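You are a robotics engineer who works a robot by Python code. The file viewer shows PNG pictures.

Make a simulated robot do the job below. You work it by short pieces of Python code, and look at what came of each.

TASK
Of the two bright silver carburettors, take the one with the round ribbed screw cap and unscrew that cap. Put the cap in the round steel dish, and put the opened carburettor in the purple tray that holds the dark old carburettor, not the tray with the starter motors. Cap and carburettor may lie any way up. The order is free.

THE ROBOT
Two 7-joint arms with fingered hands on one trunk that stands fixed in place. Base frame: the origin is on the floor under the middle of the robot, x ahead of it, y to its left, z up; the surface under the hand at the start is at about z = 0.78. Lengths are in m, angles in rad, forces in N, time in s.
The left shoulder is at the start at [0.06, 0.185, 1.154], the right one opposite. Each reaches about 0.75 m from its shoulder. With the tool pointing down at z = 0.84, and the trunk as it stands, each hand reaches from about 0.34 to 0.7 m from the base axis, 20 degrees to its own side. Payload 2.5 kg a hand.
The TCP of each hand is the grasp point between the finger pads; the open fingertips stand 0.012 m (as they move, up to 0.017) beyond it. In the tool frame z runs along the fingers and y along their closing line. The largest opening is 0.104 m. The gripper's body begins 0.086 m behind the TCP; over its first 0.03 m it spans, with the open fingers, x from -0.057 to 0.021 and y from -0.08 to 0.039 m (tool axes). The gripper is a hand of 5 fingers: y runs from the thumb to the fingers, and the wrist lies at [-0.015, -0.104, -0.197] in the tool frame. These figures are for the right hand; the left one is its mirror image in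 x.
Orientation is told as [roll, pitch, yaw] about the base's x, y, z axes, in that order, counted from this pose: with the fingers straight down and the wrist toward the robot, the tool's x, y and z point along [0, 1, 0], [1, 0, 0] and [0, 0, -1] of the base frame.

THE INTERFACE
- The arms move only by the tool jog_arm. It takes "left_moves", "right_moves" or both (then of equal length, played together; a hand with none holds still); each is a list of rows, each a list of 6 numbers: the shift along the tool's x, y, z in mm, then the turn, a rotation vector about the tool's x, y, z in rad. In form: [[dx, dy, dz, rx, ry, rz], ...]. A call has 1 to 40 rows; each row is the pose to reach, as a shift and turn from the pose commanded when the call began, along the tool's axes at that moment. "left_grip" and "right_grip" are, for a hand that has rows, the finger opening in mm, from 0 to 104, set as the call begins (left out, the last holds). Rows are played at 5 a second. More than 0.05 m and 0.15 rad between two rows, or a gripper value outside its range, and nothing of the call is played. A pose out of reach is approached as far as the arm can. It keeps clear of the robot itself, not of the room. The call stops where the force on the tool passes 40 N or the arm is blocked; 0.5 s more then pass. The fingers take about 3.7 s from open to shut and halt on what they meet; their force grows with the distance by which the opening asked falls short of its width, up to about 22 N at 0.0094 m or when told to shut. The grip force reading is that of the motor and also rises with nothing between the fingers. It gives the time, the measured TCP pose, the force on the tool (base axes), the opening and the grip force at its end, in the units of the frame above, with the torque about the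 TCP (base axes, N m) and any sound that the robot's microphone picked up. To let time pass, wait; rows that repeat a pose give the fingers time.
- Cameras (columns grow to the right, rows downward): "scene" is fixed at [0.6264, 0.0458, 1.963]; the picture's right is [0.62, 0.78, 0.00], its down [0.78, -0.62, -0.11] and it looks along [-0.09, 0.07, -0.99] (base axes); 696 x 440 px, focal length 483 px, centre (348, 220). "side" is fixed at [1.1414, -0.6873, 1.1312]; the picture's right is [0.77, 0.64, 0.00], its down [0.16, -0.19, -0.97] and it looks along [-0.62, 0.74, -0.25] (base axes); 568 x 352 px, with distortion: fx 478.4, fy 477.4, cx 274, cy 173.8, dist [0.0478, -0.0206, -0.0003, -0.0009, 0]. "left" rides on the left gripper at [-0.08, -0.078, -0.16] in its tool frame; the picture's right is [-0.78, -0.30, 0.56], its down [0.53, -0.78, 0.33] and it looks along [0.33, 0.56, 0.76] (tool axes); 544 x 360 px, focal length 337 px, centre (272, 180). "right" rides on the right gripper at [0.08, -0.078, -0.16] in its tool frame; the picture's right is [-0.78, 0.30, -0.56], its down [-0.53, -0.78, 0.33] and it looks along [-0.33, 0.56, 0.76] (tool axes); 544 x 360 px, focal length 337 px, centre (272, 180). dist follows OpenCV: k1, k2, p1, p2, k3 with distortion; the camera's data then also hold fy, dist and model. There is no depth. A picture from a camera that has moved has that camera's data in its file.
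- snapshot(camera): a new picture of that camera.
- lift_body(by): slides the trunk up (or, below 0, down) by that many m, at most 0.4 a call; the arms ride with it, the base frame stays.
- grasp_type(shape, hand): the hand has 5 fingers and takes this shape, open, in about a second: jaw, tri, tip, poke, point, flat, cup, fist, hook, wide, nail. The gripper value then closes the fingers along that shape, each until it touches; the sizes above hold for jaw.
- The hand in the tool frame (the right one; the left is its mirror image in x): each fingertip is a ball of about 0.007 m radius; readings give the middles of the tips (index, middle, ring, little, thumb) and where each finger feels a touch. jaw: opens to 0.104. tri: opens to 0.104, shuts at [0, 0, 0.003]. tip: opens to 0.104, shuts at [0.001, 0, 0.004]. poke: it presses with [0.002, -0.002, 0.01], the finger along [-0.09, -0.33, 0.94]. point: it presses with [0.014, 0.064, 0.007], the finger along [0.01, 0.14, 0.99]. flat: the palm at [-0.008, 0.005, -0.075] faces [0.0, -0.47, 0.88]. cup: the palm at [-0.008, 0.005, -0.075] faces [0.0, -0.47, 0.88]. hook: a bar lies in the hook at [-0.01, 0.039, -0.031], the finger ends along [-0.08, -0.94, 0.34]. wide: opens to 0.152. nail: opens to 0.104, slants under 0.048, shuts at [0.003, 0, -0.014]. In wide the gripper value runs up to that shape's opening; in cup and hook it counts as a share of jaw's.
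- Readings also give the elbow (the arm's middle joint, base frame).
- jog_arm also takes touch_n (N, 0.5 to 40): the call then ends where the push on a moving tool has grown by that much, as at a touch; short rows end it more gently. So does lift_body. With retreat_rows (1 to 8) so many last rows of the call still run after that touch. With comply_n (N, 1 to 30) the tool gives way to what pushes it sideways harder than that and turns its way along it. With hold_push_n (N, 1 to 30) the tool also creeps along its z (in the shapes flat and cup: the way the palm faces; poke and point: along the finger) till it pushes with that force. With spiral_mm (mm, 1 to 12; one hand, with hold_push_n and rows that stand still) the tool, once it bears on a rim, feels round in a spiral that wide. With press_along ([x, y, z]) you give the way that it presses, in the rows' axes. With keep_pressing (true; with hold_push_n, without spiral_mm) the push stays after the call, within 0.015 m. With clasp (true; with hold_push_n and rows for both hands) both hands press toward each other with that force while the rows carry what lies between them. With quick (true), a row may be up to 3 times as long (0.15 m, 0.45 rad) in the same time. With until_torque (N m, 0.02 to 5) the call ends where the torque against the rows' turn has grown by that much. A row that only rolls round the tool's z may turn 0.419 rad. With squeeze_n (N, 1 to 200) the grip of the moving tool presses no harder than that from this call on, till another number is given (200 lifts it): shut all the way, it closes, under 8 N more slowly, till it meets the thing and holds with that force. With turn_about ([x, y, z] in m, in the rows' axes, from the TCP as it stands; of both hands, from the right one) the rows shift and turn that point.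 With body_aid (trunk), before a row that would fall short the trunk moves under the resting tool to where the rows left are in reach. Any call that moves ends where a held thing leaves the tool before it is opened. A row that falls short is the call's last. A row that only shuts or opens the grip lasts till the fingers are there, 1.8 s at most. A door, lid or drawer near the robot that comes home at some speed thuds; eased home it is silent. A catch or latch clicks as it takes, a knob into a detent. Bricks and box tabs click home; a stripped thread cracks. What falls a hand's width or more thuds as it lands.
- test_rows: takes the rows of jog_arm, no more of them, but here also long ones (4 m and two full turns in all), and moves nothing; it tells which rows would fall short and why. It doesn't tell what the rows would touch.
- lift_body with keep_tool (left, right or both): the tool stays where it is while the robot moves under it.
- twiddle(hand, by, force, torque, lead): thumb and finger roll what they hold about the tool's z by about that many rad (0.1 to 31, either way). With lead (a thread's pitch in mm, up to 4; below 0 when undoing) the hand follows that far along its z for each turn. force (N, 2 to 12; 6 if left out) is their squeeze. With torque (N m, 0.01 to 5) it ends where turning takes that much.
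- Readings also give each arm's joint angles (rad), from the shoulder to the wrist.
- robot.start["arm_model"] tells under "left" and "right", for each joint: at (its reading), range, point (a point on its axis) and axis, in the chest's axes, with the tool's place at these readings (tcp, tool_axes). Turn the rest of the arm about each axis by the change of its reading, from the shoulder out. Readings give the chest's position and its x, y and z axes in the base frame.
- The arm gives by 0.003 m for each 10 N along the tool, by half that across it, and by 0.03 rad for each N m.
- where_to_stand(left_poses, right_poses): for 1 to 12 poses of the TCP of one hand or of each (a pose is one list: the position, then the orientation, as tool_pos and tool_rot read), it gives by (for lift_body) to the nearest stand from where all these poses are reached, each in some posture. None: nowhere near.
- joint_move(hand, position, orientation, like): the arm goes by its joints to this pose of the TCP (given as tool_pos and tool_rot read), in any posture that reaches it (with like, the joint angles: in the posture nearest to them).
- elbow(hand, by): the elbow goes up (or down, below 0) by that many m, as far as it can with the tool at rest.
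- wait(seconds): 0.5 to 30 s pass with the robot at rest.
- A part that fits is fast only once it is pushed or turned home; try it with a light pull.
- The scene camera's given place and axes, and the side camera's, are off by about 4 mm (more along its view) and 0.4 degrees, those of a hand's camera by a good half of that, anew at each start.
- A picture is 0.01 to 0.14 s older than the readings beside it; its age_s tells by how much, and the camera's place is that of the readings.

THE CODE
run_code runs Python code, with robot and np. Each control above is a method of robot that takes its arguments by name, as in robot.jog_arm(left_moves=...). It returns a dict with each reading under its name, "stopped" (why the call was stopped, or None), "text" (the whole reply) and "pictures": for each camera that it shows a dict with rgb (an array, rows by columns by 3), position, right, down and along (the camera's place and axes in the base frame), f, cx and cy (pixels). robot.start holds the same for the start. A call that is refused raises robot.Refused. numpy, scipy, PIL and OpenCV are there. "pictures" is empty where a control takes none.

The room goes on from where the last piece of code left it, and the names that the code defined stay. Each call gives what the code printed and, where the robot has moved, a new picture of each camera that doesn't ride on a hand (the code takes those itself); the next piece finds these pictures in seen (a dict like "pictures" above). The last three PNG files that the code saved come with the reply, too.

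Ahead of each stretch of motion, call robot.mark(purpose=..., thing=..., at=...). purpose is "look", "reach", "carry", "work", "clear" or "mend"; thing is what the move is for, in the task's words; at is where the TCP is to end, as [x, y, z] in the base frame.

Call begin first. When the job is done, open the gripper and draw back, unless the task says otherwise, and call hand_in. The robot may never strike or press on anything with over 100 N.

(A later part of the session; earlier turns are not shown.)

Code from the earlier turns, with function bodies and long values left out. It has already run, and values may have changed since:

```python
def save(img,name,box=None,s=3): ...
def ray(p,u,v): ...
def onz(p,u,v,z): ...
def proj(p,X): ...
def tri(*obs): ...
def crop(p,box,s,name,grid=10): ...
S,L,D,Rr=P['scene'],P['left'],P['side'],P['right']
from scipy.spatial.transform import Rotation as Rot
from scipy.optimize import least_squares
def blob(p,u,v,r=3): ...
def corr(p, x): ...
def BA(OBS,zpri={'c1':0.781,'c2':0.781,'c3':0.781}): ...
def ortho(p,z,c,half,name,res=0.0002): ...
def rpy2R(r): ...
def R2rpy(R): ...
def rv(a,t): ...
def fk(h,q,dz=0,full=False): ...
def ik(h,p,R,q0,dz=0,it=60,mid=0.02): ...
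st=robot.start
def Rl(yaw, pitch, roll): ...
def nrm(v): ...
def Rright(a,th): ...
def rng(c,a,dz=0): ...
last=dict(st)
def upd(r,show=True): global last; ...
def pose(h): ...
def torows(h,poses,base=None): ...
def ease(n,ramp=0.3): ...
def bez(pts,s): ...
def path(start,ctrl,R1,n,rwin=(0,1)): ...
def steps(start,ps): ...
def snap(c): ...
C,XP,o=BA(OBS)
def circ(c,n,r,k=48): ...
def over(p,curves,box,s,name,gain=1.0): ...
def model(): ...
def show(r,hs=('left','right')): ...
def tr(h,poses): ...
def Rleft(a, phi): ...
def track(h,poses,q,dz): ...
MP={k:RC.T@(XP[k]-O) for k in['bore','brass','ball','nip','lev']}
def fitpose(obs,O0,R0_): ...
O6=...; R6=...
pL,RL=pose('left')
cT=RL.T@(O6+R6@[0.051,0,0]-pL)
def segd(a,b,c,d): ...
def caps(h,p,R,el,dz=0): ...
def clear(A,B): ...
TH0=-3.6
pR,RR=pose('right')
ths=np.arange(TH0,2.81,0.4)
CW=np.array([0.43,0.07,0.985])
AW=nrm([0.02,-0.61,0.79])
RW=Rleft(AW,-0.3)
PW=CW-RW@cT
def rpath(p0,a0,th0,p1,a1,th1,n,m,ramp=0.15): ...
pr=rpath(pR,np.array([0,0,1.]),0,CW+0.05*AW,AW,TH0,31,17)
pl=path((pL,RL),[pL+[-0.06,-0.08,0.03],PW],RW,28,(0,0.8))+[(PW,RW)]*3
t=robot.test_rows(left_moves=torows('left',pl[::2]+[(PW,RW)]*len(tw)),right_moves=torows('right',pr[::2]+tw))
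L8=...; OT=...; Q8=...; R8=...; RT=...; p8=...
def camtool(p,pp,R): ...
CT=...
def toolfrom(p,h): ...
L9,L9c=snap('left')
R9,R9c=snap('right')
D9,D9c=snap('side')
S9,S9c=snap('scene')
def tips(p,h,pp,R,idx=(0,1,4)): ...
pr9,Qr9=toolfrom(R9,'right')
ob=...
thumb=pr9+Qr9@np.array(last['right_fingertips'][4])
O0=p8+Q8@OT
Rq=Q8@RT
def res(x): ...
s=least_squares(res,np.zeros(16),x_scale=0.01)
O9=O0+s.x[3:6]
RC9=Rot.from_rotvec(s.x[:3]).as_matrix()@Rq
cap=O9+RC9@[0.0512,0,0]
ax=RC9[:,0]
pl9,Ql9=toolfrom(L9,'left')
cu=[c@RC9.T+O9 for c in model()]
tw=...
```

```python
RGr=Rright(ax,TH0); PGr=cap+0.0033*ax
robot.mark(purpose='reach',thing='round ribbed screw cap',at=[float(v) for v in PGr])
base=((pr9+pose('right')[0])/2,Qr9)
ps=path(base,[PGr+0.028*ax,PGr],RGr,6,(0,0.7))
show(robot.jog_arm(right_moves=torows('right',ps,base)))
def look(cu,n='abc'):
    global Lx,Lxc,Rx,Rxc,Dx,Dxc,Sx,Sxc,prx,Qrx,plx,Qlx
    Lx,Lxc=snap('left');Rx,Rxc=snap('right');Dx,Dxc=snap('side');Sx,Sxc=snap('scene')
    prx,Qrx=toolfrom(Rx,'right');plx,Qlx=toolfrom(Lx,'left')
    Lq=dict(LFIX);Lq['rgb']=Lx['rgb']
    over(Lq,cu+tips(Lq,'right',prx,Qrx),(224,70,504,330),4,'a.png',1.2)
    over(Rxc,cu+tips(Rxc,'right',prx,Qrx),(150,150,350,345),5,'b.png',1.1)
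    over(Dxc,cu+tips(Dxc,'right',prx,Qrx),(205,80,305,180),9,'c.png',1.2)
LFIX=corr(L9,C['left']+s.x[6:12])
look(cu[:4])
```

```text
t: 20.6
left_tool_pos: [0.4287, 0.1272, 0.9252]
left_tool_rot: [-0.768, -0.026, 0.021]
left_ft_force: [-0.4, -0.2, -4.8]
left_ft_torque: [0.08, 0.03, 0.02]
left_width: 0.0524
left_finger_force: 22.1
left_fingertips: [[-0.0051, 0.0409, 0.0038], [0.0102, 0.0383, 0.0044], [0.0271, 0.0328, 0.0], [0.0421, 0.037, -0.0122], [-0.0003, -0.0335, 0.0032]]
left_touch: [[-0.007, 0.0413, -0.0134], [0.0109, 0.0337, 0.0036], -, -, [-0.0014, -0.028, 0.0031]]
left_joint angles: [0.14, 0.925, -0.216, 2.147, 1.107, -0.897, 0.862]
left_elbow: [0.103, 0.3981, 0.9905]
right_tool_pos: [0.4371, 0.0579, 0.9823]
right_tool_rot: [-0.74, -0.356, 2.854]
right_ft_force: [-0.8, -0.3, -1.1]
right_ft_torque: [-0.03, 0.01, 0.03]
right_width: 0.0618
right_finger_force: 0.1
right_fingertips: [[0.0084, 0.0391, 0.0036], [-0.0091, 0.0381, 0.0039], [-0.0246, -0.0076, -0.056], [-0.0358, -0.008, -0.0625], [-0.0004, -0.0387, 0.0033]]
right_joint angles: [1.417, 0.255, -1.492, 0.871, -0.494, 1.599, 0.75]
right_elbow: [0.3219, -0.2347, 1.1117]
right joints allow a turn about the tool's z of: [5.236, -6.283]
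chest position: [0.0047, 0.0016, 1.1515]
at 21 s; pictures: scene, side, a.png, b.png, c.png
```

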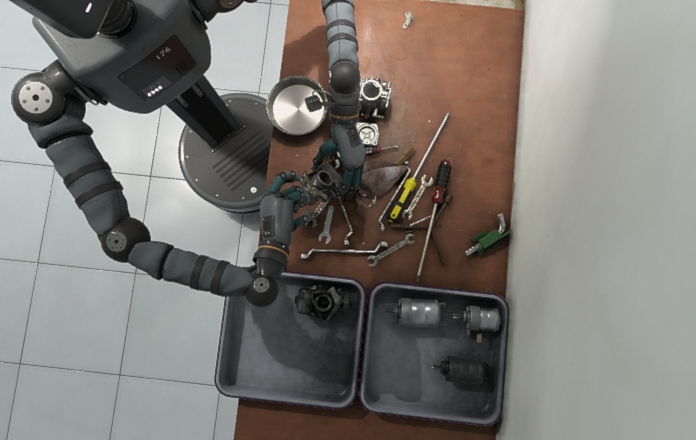

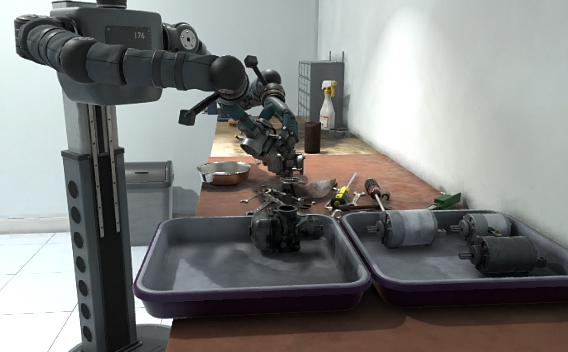

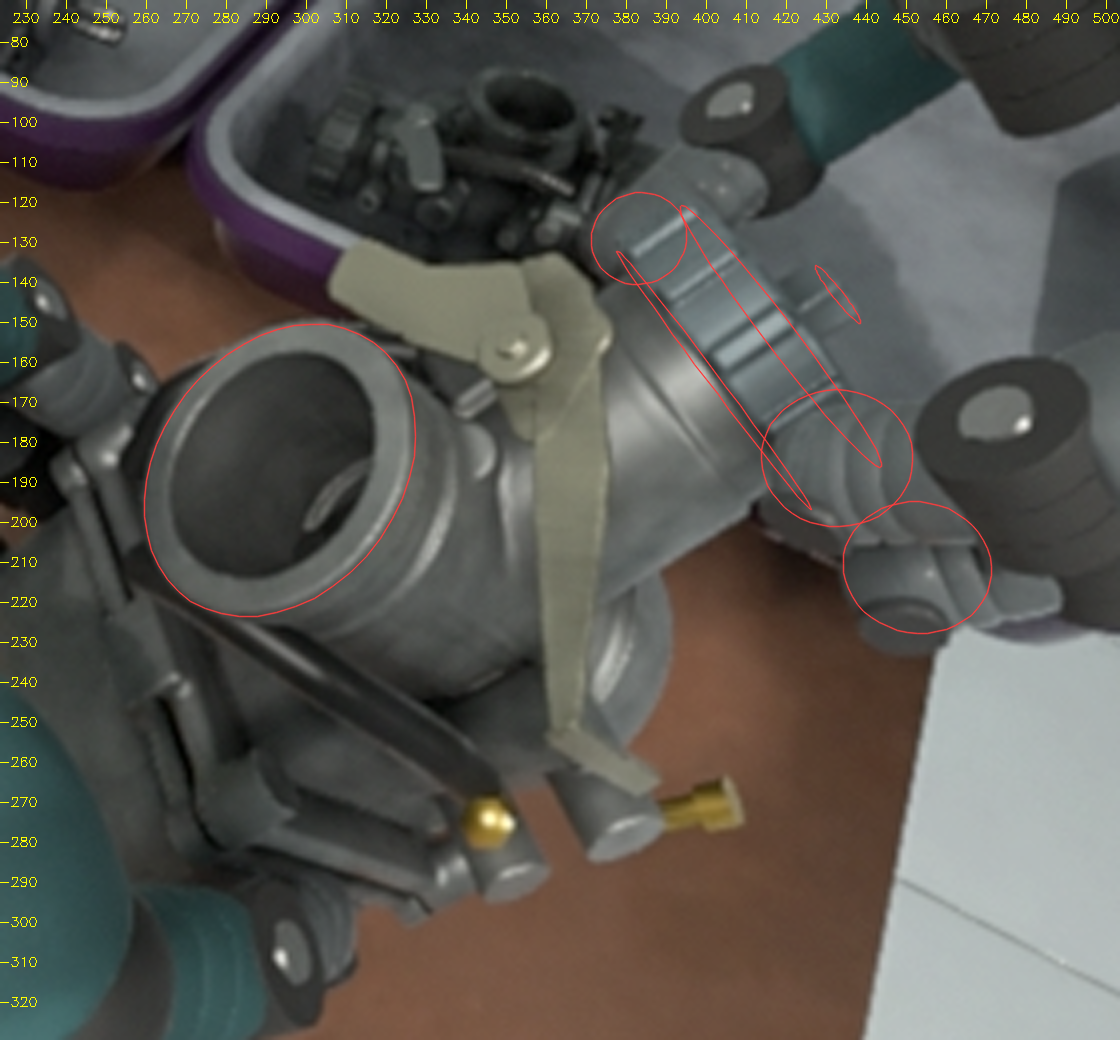

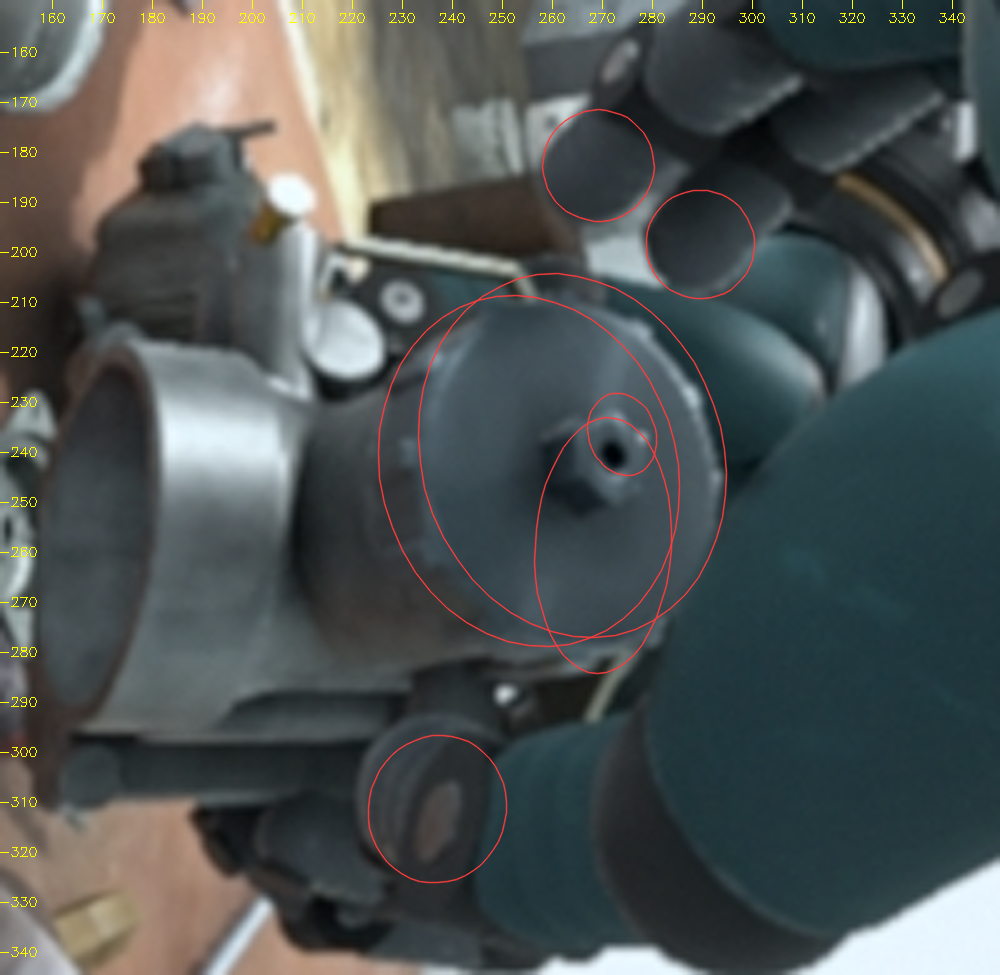

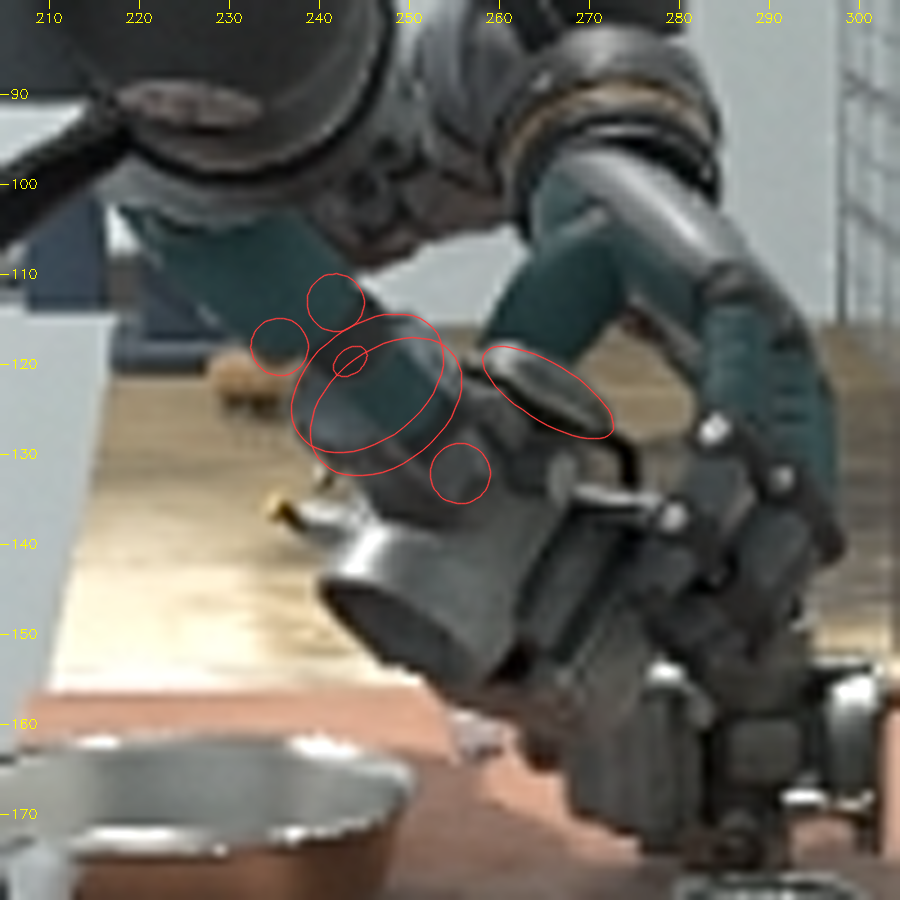

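```python
def intool(p,pp,Q,u,v,z):
    o,d=ray(p,u,v); o=Q.T@(o-pp); d=Q.T@d; return o+d*(z-o[2])/d[2]
print(Qrx.T@(cap-prx),Qrx.T@ax)
zn=(Qrx.T@(cap-prx))[2]-0.0133
off=intool(Rxc,prx,Qrx,272.3,240.3,zn);print(off)
dx,dy=np.clip(off[:2]*1000*0.8,-2.5,2.5)
show(robot.jog_arm(right_moves=[[float(dx),float(dy),0.5,0,0,0]]*7,right_grip=0))
look(cu[:4])
```

```text
[0.0002 0.0016 0.0032] [ 0.006  -0.0052 -1.    ]
[ 0.0004 -0.0011 -0.0101]
t: 22.5
left_tool_pos: [0.4287, 0.1271, 0.9255]
left_tool_rot: [-0.768, -0.026, 0.021]
left_ft_force: [-0.2, -0.2, -4.6]
left_mean force: [0.01, -0.24, -4.33]
left_ft_torque: [0.05, 0.01, 0.01]
left_width: 0.0525
left_finger_force: 22.4
left_fingertips: [[-0.0051, 0.0409, 0.0038], [0.0102, 0.0383, 0.0044], [0.0271, 0.0328, 0.0], [0.0421, 0.037, -0.0122], [-0.0001, -0.0329, 0.0026]]
left_touch: [[-0.0074, 0.0409, -0.013], [0.011, 0.0343, 0.0038], -, -, [-0.0009, -0.0279, 0.0029]]
left_joint angles: [0.14, 0.925, -0.216, 2.147, 1.108, -0.897, 0.862]
left_elbow: [0.103, 0.3981, 0.9905]
right_tool_pos: [0.4368, 0.0592, 0.9801]
right_tool_rot: [-0.74, -0.356, 2.852]
right_ft_force: [0.4, 0.4, 0.1]
right_mean force: [-0.26, 0.06, -0.18]
right_ft_torque: [-0.03, 0.02, 0.0]
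right_width: 0.0304
right_finger_force: 20.4
right_fingertips: [[0.0089, 0.0217, 0.0037], [-0.0094, 0.0208, 0.0042], [-0.0251, -0.0077, -0.06], [-0.0366, -0.0075, -0.066], [0.0002, -0.0248, 0.0035]]
right_touch: [[0.0073, 0.0182, 0.0034], [-0.008, 0.0168, 0.0043], -, -, [0.0006, -0.0208, 0.0033]]
right_joint angles: [1.417, 0.25, -1.492, 0.862, -0.494, 1.602, 0.747]
right_elbow: [0.3233, -0.2316, 1.1124]
right joints allow a turn about the tool's z of: [5.236, -6.283]
chest position: [0.0047, 0.0016, 1.1515]
at 22 s; pictures: scene, side, a.png, b.png, c.png
```

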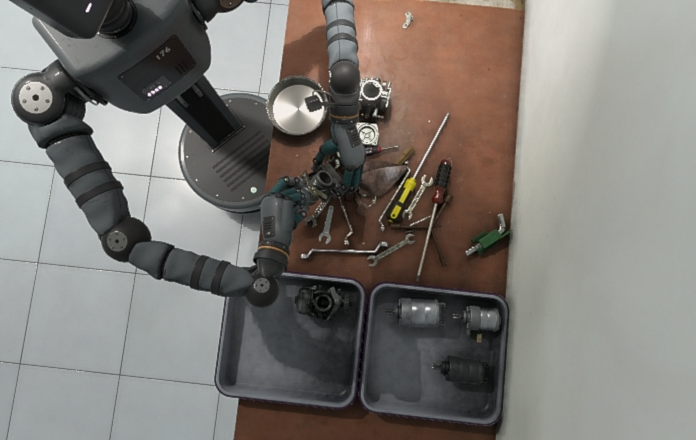

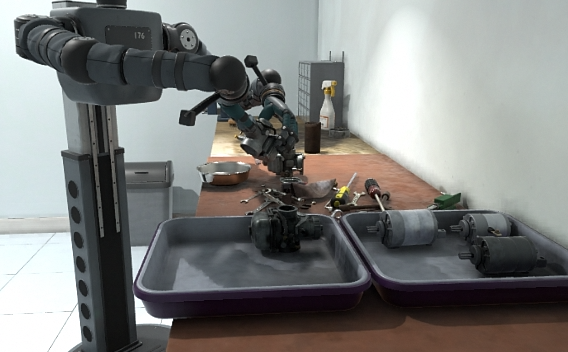

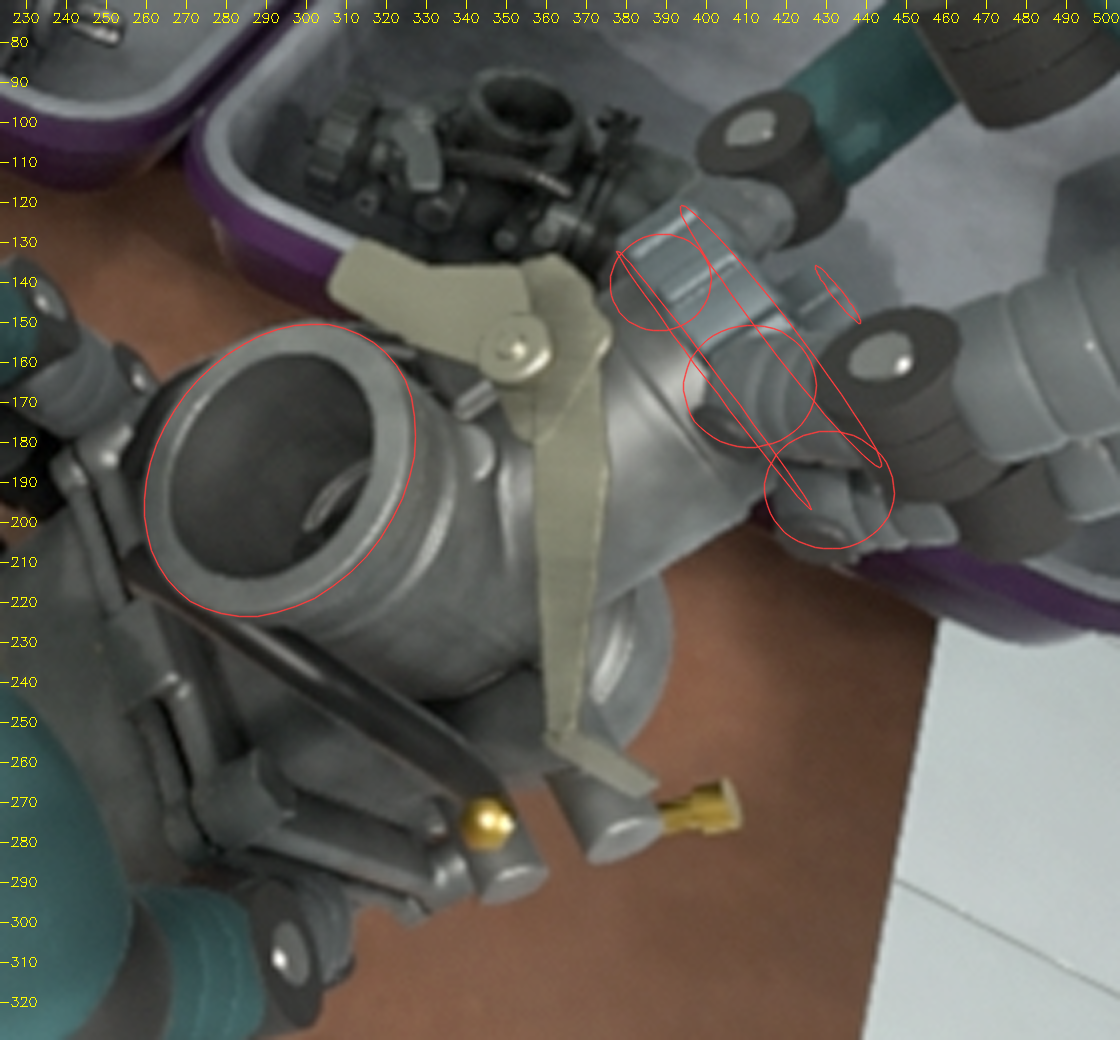

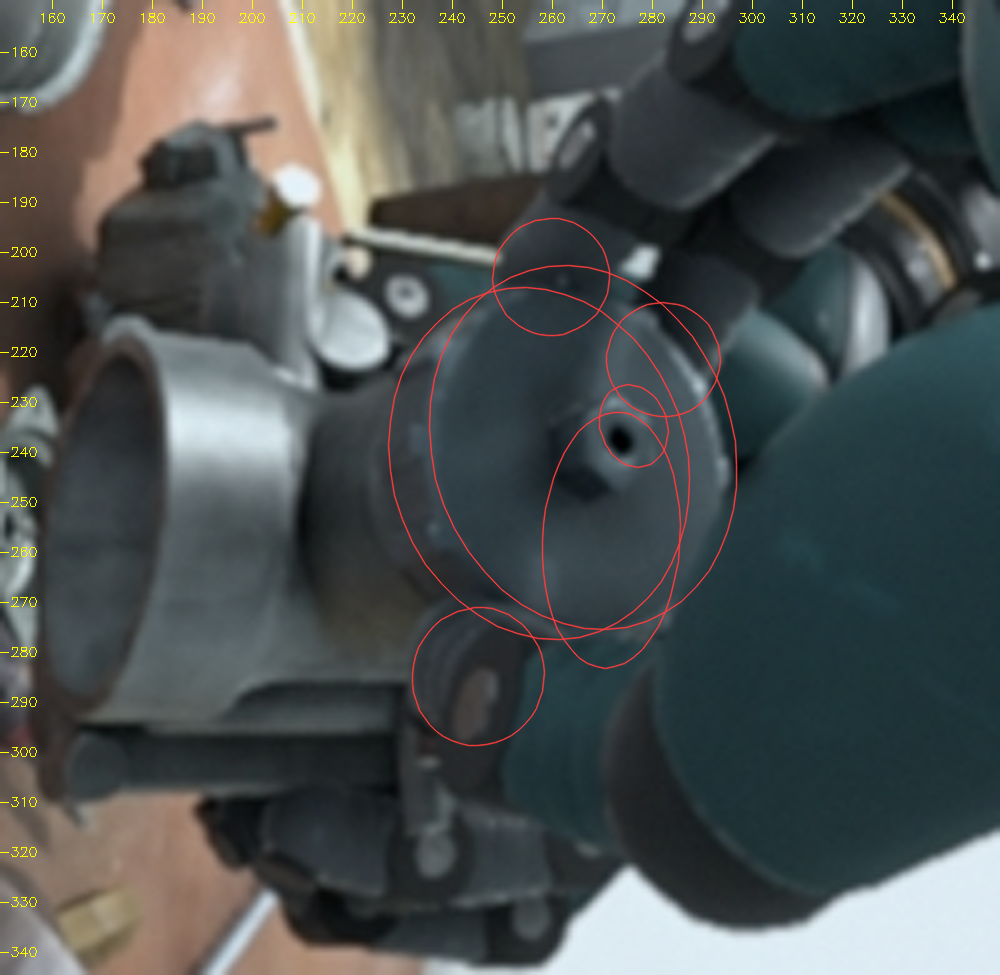

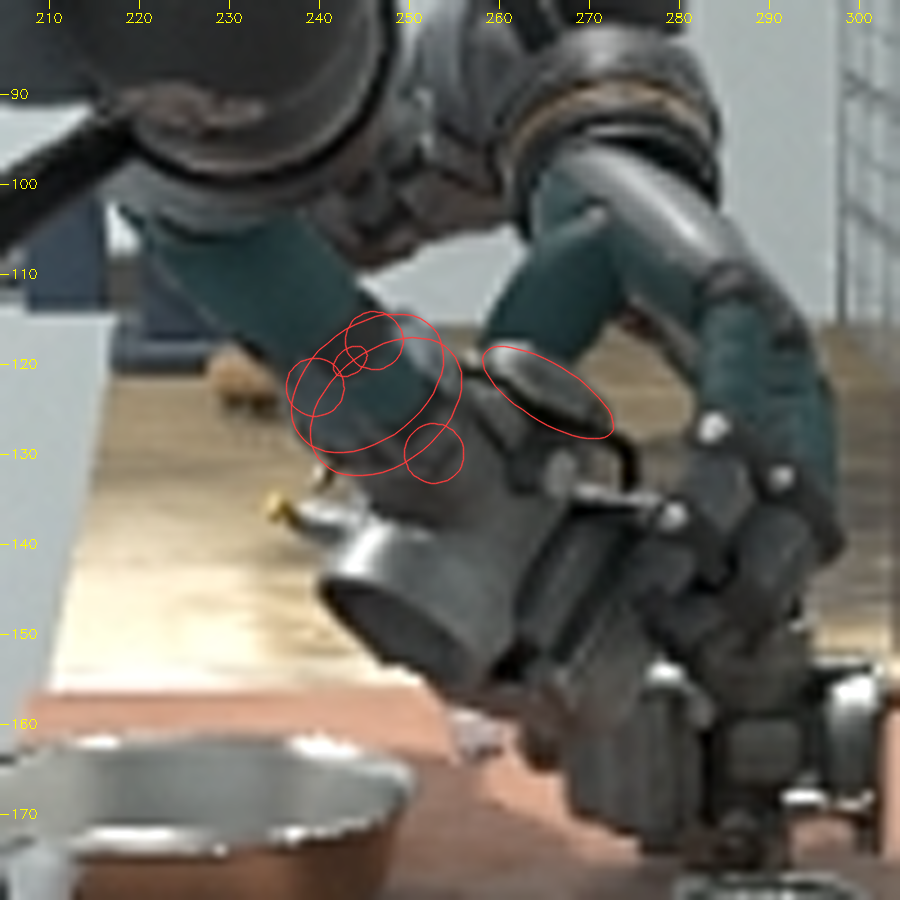

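```python
robot.mark(purpose='work',thing='round ribbed screw cap',at=[float(v) for v in PGr+0.003*ax])
def turn(angs,lead=2.5,**k):
    rows=[[0,0,-lead*a/(2*np.pi),0,0,-float(a)] for a in angs]
    r=show(robot.jog_arm(right_moves=rows,turn_about=[0,-0.0007,0.0035],**k))
    print('axial torque R',np.array(last['right_ft_torque'])@ax,'L',np.array(last['left_ft_torque'])@ax,'axial force R',np.array(last['right_ft_force'])@ax)
    return r
turn([0.04,0.11,0.2,0.3,0.41,0.5]); TH=TH0+0.5
look(cu[:4])
```

```text
t: 24.3
left_tool_pos: [0.43, 0.1279, 0.9256]
left_tool_rot: [-0.766, -0.019, 0.018]
left_ft_force: [-0.4, -0.1, -2.3]
left_ft_torque: [-0.01, 0.01, 0.02]
left_width: 0.0526
left_finger_force: 21.8
left_fingertips: [[-0.0061, 0.0395, 0.0037], [0.0111, 0.0392, 0.0039], [0.0271, 0.0328, 0.0], [0.0421, 0.037, -0.0122], [0.0012, -0.0329, 0.0028]]
left_touch: [[-0.0073, 0.0356, 0.0019], [0.0111, 0.0346, 0.0043], -, -, [-0.0004, -0.0273, 0.0029]]
left_joint angles: [0.148, 0.925, -0.222, 2.142, 1.114, -0.904, 0.857]
left_elbow: [0.106, 0.3979, 0.9924]
right_tool_pos: [0.4367, 0.0594, 0.9799]
right_tool_rot: [-0.813, -0.012, -3.072]
right_ft_force: [-0.4, -0.4, -0.8]
right_ft_torque: [-0.03, 0.02, -0.06]
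right_width: 0.0279
right_finger_force: 21.9
right_fingertips: [[0.0096, 0.0212, 0.0041], [-0.009, 0.0213, 0.0043], [-0.0252, -0.0046, -0.065], [-0.0372, -0.0057, -0.0699], [-0.0031, -0.024, 0.0022]]
right_touch: [[0.0072, 0.0169, 0.0043], [-0.0077, 0.0172, 0.0038], -, -, [-0.0027, -0.0204, 0.0031]]
right_joint angles: [1.503, 0.138, -1.517, 0.771, -0.674, 1.766, 0.375]
right_elbow: [0.3292, -0.2018, 1.1339]
right joints allow a turn about the tool's z of: [5.76, -6.109]
chest position: [0.0047, 0.0019, 1.1515]
axial torque R -0.05738185478535205 L 0.005934666462952036 axial force R -0.28204026368211893
at 24 s; pictures: scene, side, a.png, b.png, c.png
```

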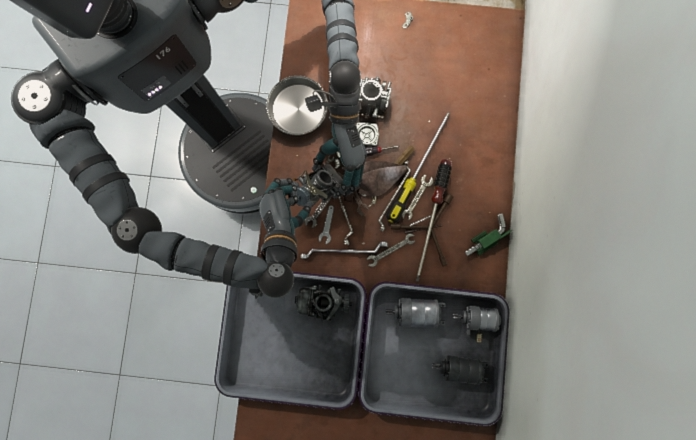

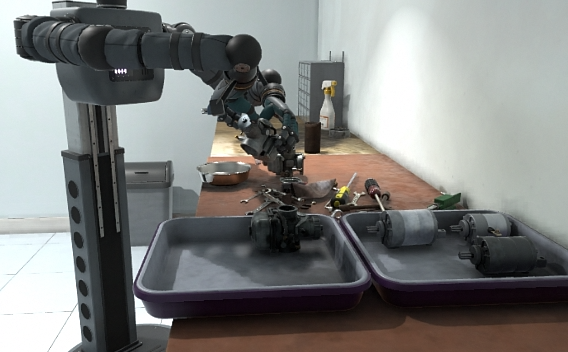

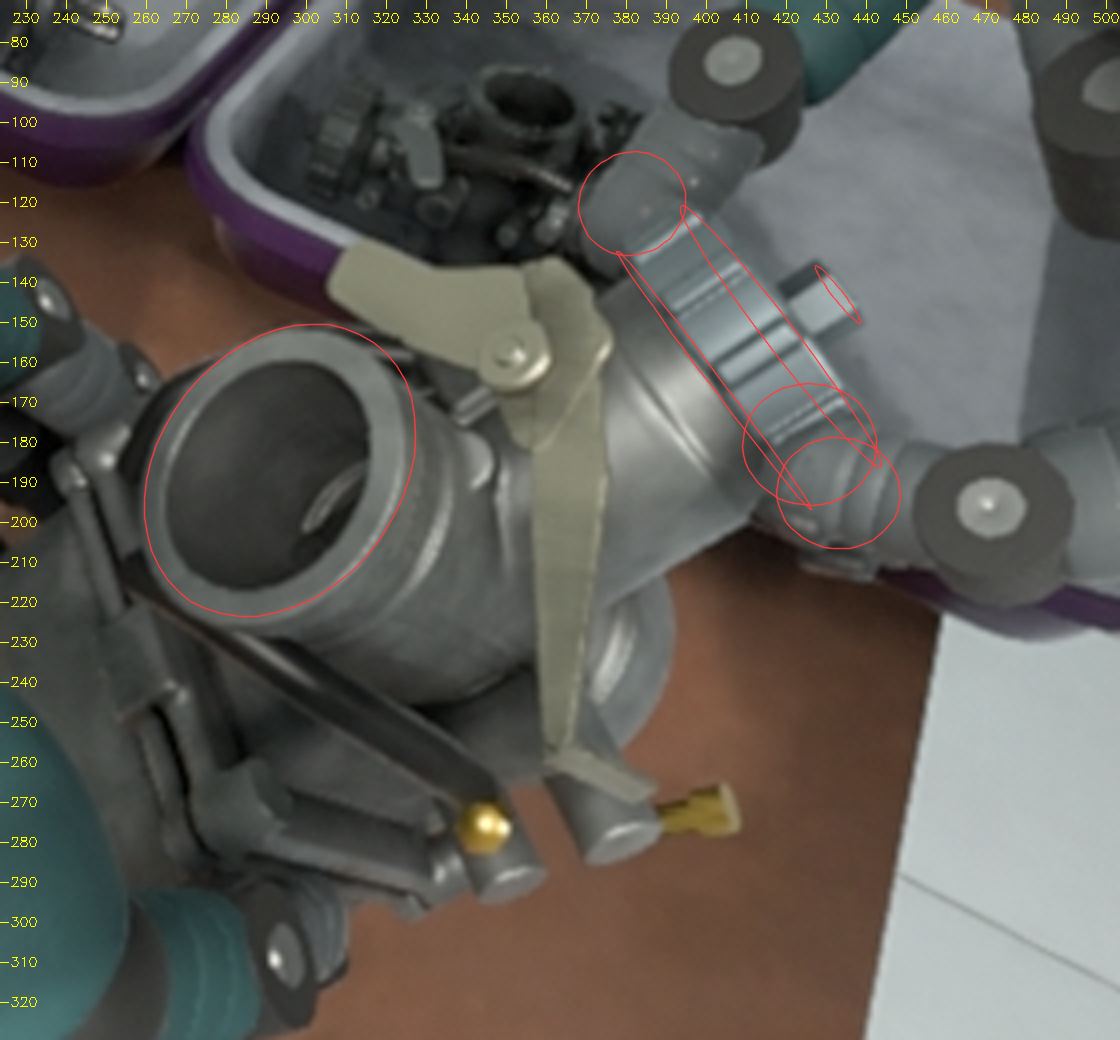

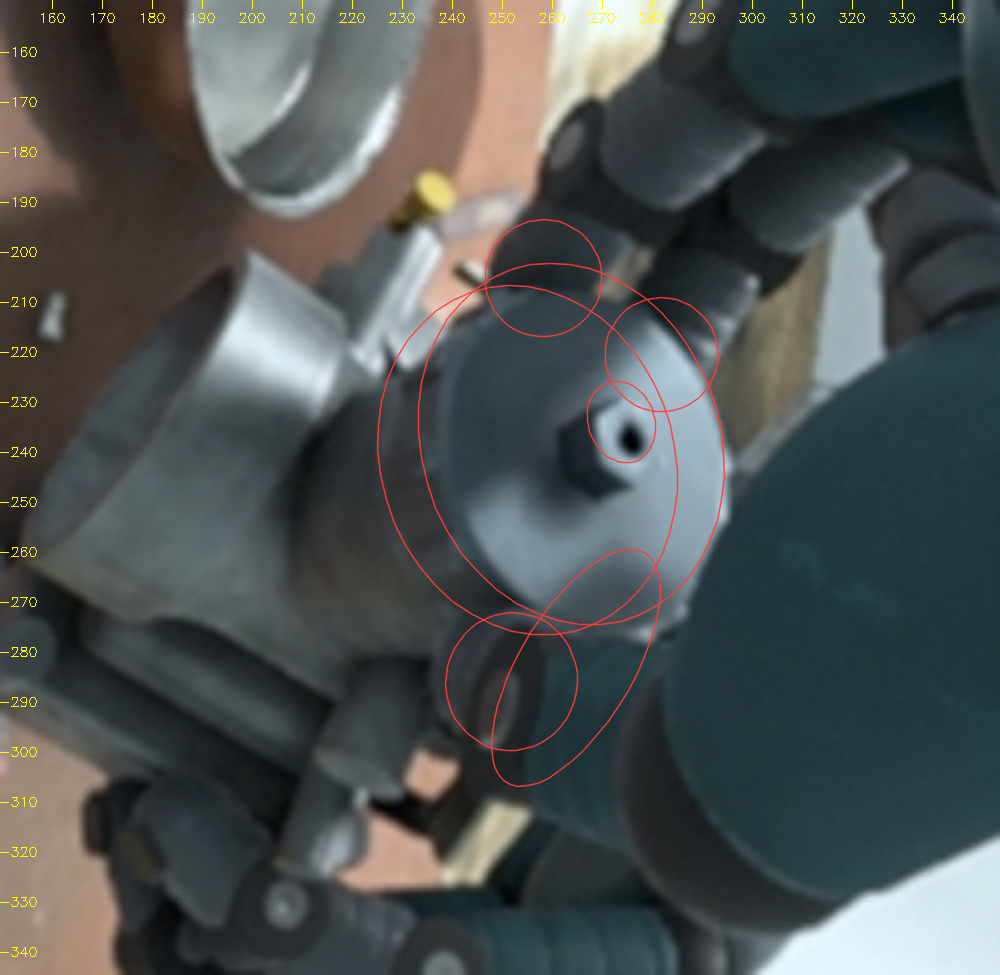

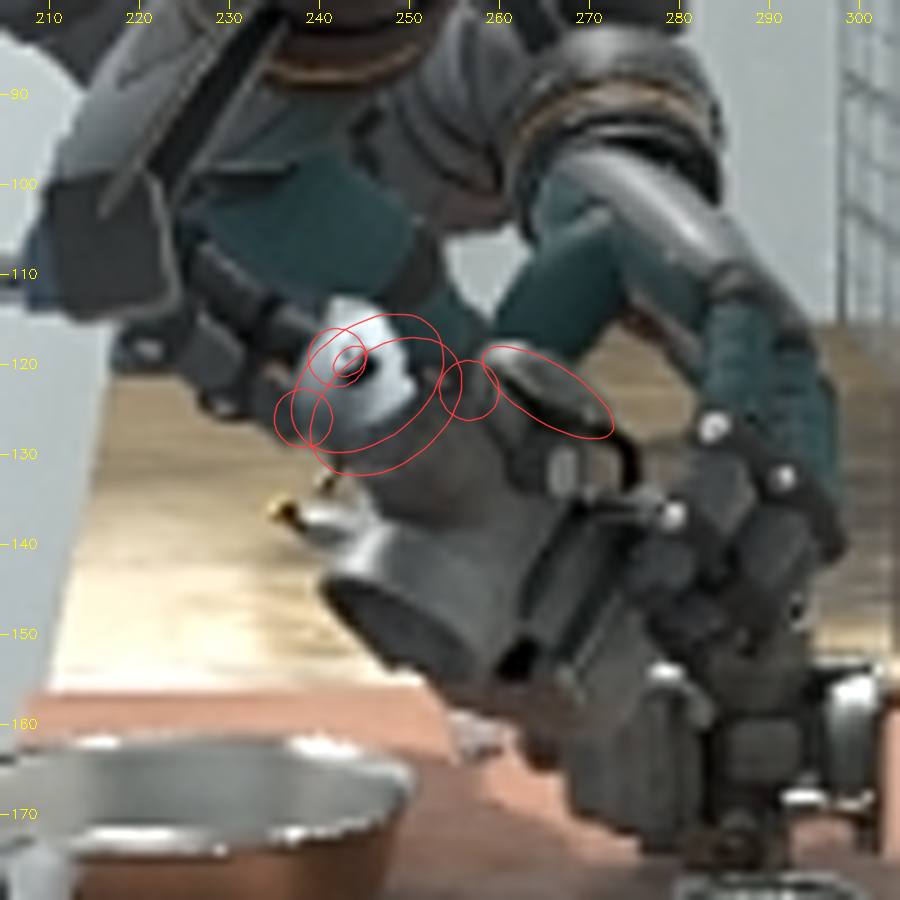

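```python
turn(2.9*ease(23,0.15)); TH+=2.9
look(cu[:4])
```

```text
t: 29.2
left_tool_pos: [0.43, 0.1276, 0.9258]
left_tool_rot: [-0.765, -0.022, 0.016]
left_ft_force: [-1.0, -0.1, -2.3]
left_ft_torque: [0.01, -0.07, -0.02]
left_width: 0.053
left_finger_force: 21.5
left_fingertips: [[-0.0056, 0.0412, 0.0043], [0.0122, 0.0392, 0.0036], [0.0271, 0.0328, 0.0], [0.0421, 0.037, -0.0122], [0.0005, -0.032, 0.0028]]
left_touch: [[-0.0069, 0.0365, 0.0024], [0.0107, 0.0339, 0.0039], -, -, [-0.0014, -0.0283, 0.0028]]
left_joint angles: [0.143, 0.925, -0.223, 2.138, 1.115, -0.897, 0.85]
left_elbow: [0.103, 0.3975, 0.9903]
right_tool_pos: [0.4375, 0.0567, 0.9818]
right_tool_rot: [0.792, 0.177, -0.099]
right_ft_force: [1.9, 0.0, 0.0]
right_ft_torque: [-0.03, -0.06, -0.1]
right_width: 0.028
right_finger_force: 21.9
right_fingertips: [[0.0087, 0.0208, 0.0045], [-0.0092, 0.0207, 0.0033], [-0.0252, -0.0046, -0.065], [-0.0372, -0.0057, -0.0699], [0.0012, -0.025, 0.0027]]
right_touch: [[0.0067, 0.0177, 0.004], [-0.0077, 0.0165, 0.0041], -, -, [0.0011, -0.0195, 0.0028]]
right_joint angles: [1.627, 0.656, -1.744, 2.098, -2.304, 0.834, -0.939]
right_elbow: [0.2866, -0.3338, 1.1649]
right joints allow a turn about the tool's z of: [6.283, -3.142]
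chest position: [0.0049, 0.0018, 1.1544]
axial torque R -0.026892925829325297 L 0.03753993554807974 axial force R 0.106052312264589
at 29 s; pictures: scene, side, a.png, b.png, c.png
```

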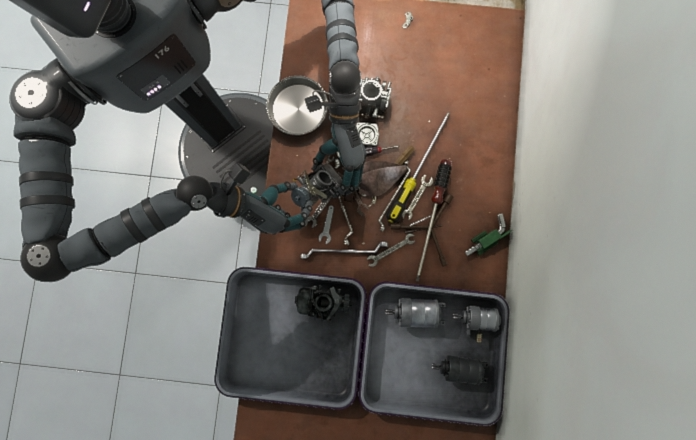

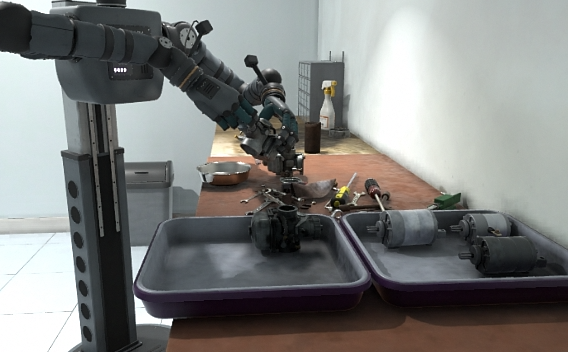

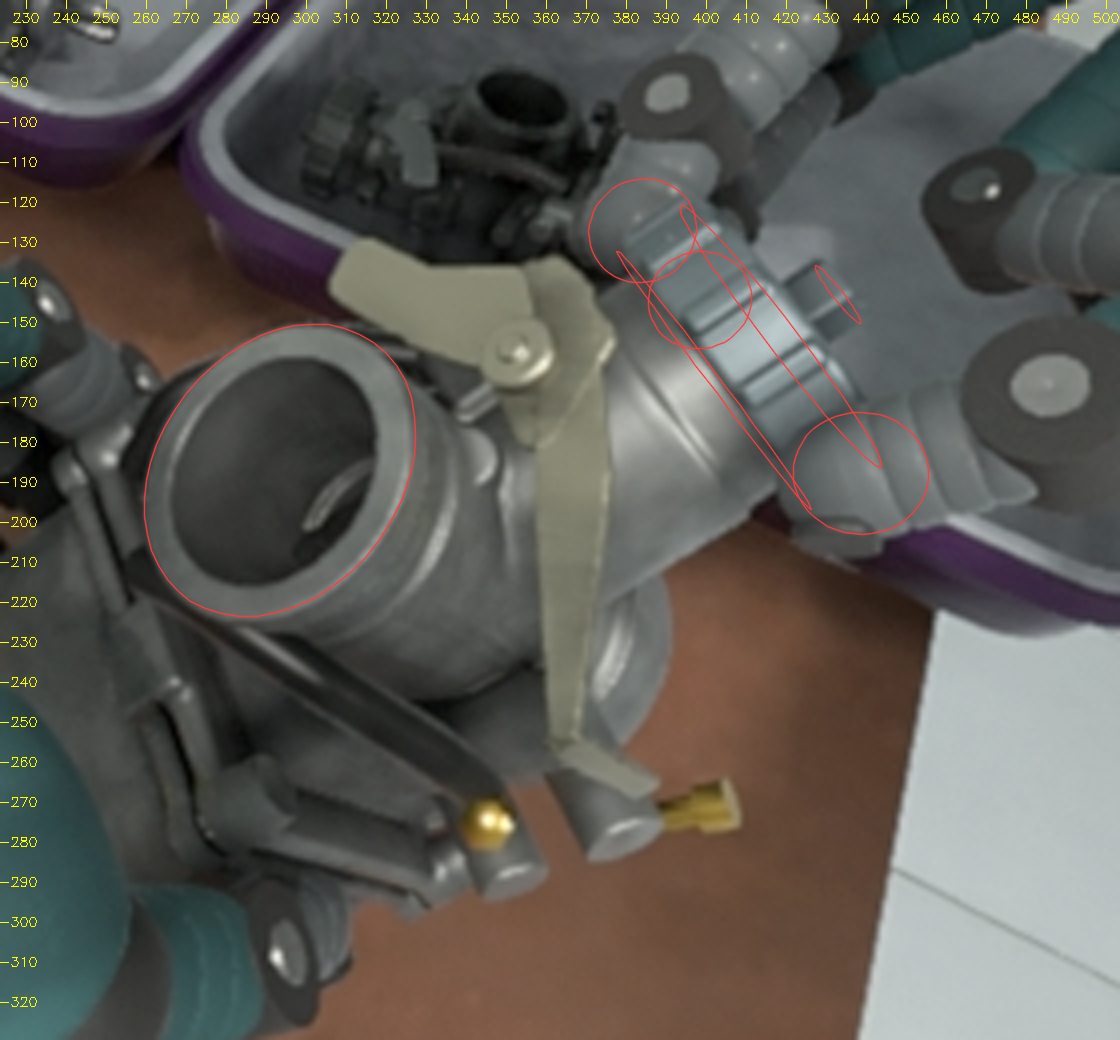

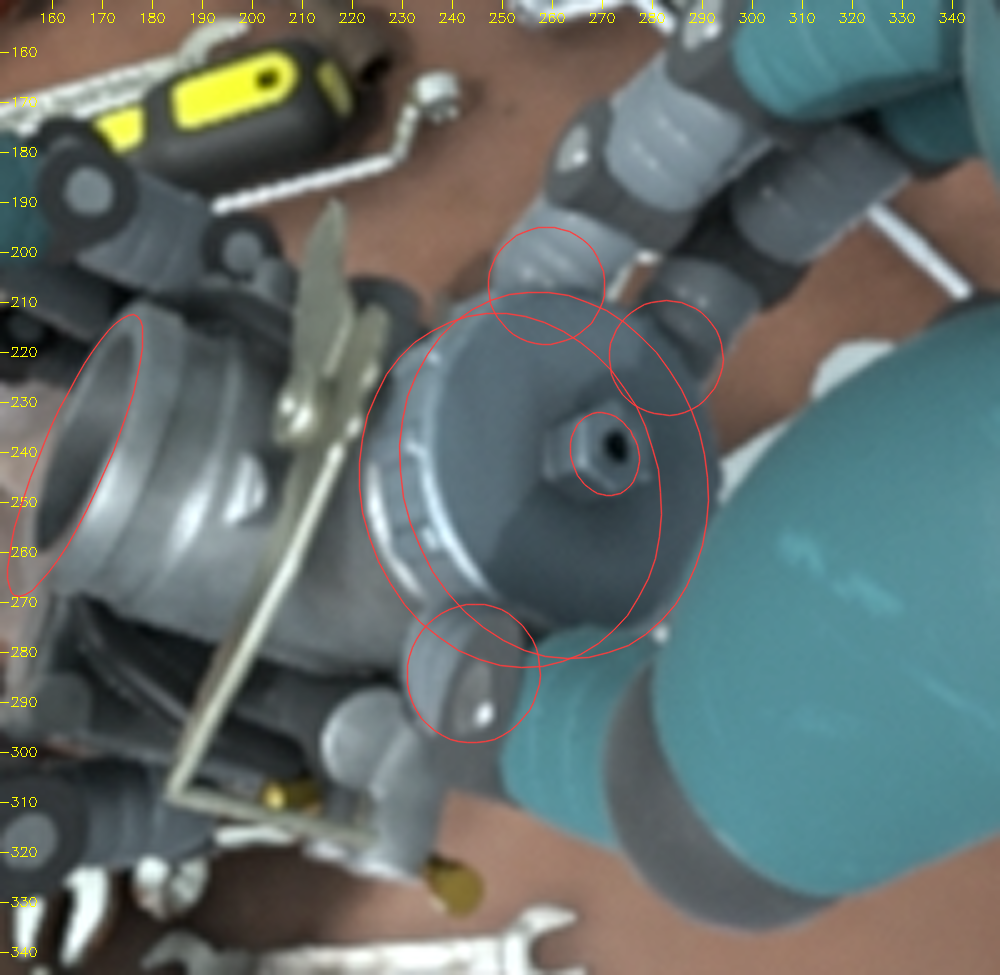

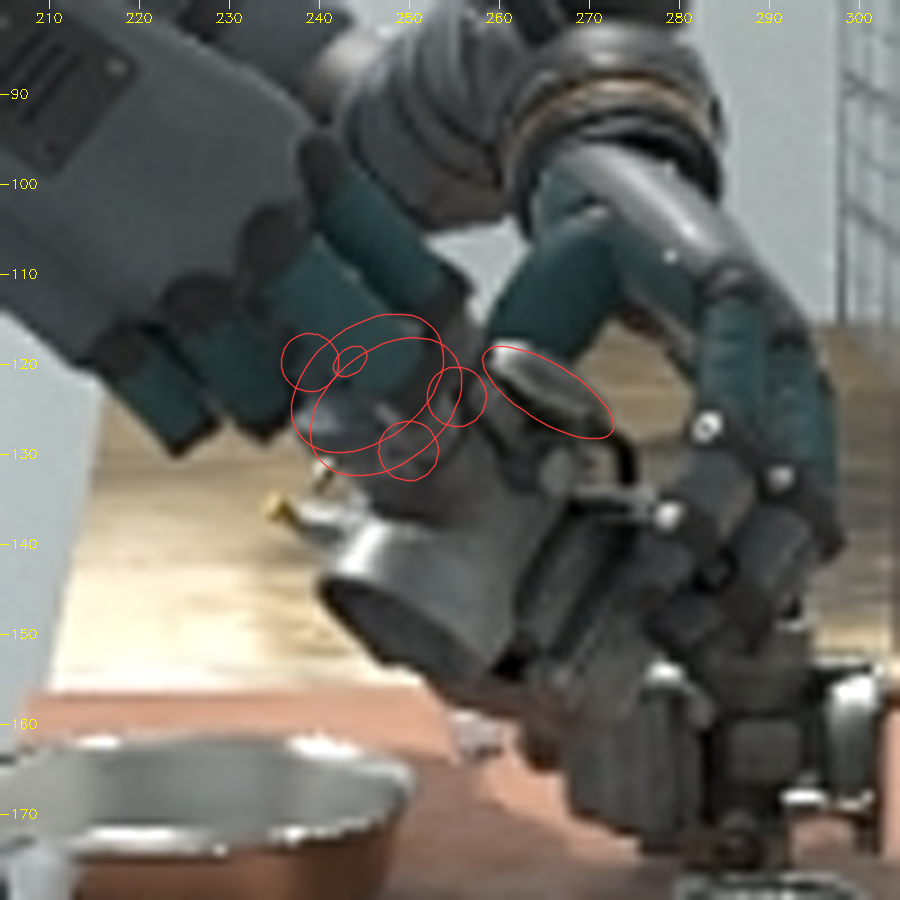

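```python
angs=2.85*ease(23,0.15)
t=robot.test_rows(right_moves=[[0,0,-2.5*a/6.283,0,0,-float(a)] for a in angs]);print(t['text'])
if t['text'].startswith('every'):
    turn(angs,2.5); TH+=2.85
    look(cu[:4])
```

```text
every row is in reach
right fingertips at the last pose, as now bent (base frame): [[0.415, 0.06, 0.982], [0.423, 0.071, 0.994], [0.457, 0.024, 1.041], [0.464, 0.027, 1.052], [0.459, 0.051, 0.971]]
t: 34.1
left_tool_pos: [0.4302, 0.1279, 0.9254]
left_tool_rot: [-0.765, -0.02, 0.016]
left_ft_force: [0.0, -1.2, -3.4]
left_ft_torque: [0.01, 0.0, 0.01]
left_width: 0.0526
left_finger_force: 22.1
left_fingertips: [[-0.0051, 0.0393, 0.0025], [0.0106, 0.0376, 0.0039], [0.0271, 0.0328, 0.0], [0.0421, 0.037, -0.0122], [-0.0008, -0.0331, 0.0032]]
left_touch: [[-0.0079, 0.041, -0.0136], [0.0115, 0.0339, 0.0044], -, -, [-0.0014, -0.0281, 0.0031]]
left_joint angles: [0.145, 0.925, -0.225, 2.142, 1.112, -0.901, 0.855]
left_elbow: [0.103, 0.3975, 0.9903]
right_tool_pos: [0.4372, 0.0572, 0.9831]
right_tool_rot: [-0.733, -0.382, 2.821]
right_ft_force: [0.0, 0.5, -0.9]
right_ft_torque: [-0.03, 0.01, -0.03]
right_width: 0.028
right_finger_force: 22.0
right_fingertips: [[0.0079, 0.021, 0.0041], [-0.0079, 0.0202, 0.0041], [-0.0252, -0.0046, -0.065], [-0.0372, -0.0057, -0.0699], [0.0008, -0.0265, 0.0033]]
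right_touch: [[0.007, 0.0166, 0.0042], [-0.0069, 0.0166, 0.0045], -, -, [0.0015, -0.0214, 0.0028]]
right_joint angles: [1.728, 0.162, -2.306, 0.883, -2.882, -1.543, -2.717]
right_elbow: [0.3285, -0.2165, 1.1842]
right joints allow a turn about the tool's z of: [1.745, -0.349]
chest position: [0.0045, 0.0024, 1.1535]
axial torque R -0.029528182489501727 L 0.0074274718292210344 axial force R -0.9805255089122823
at 34 s; pictures: scene, side, a.png, b.png, c.png
```

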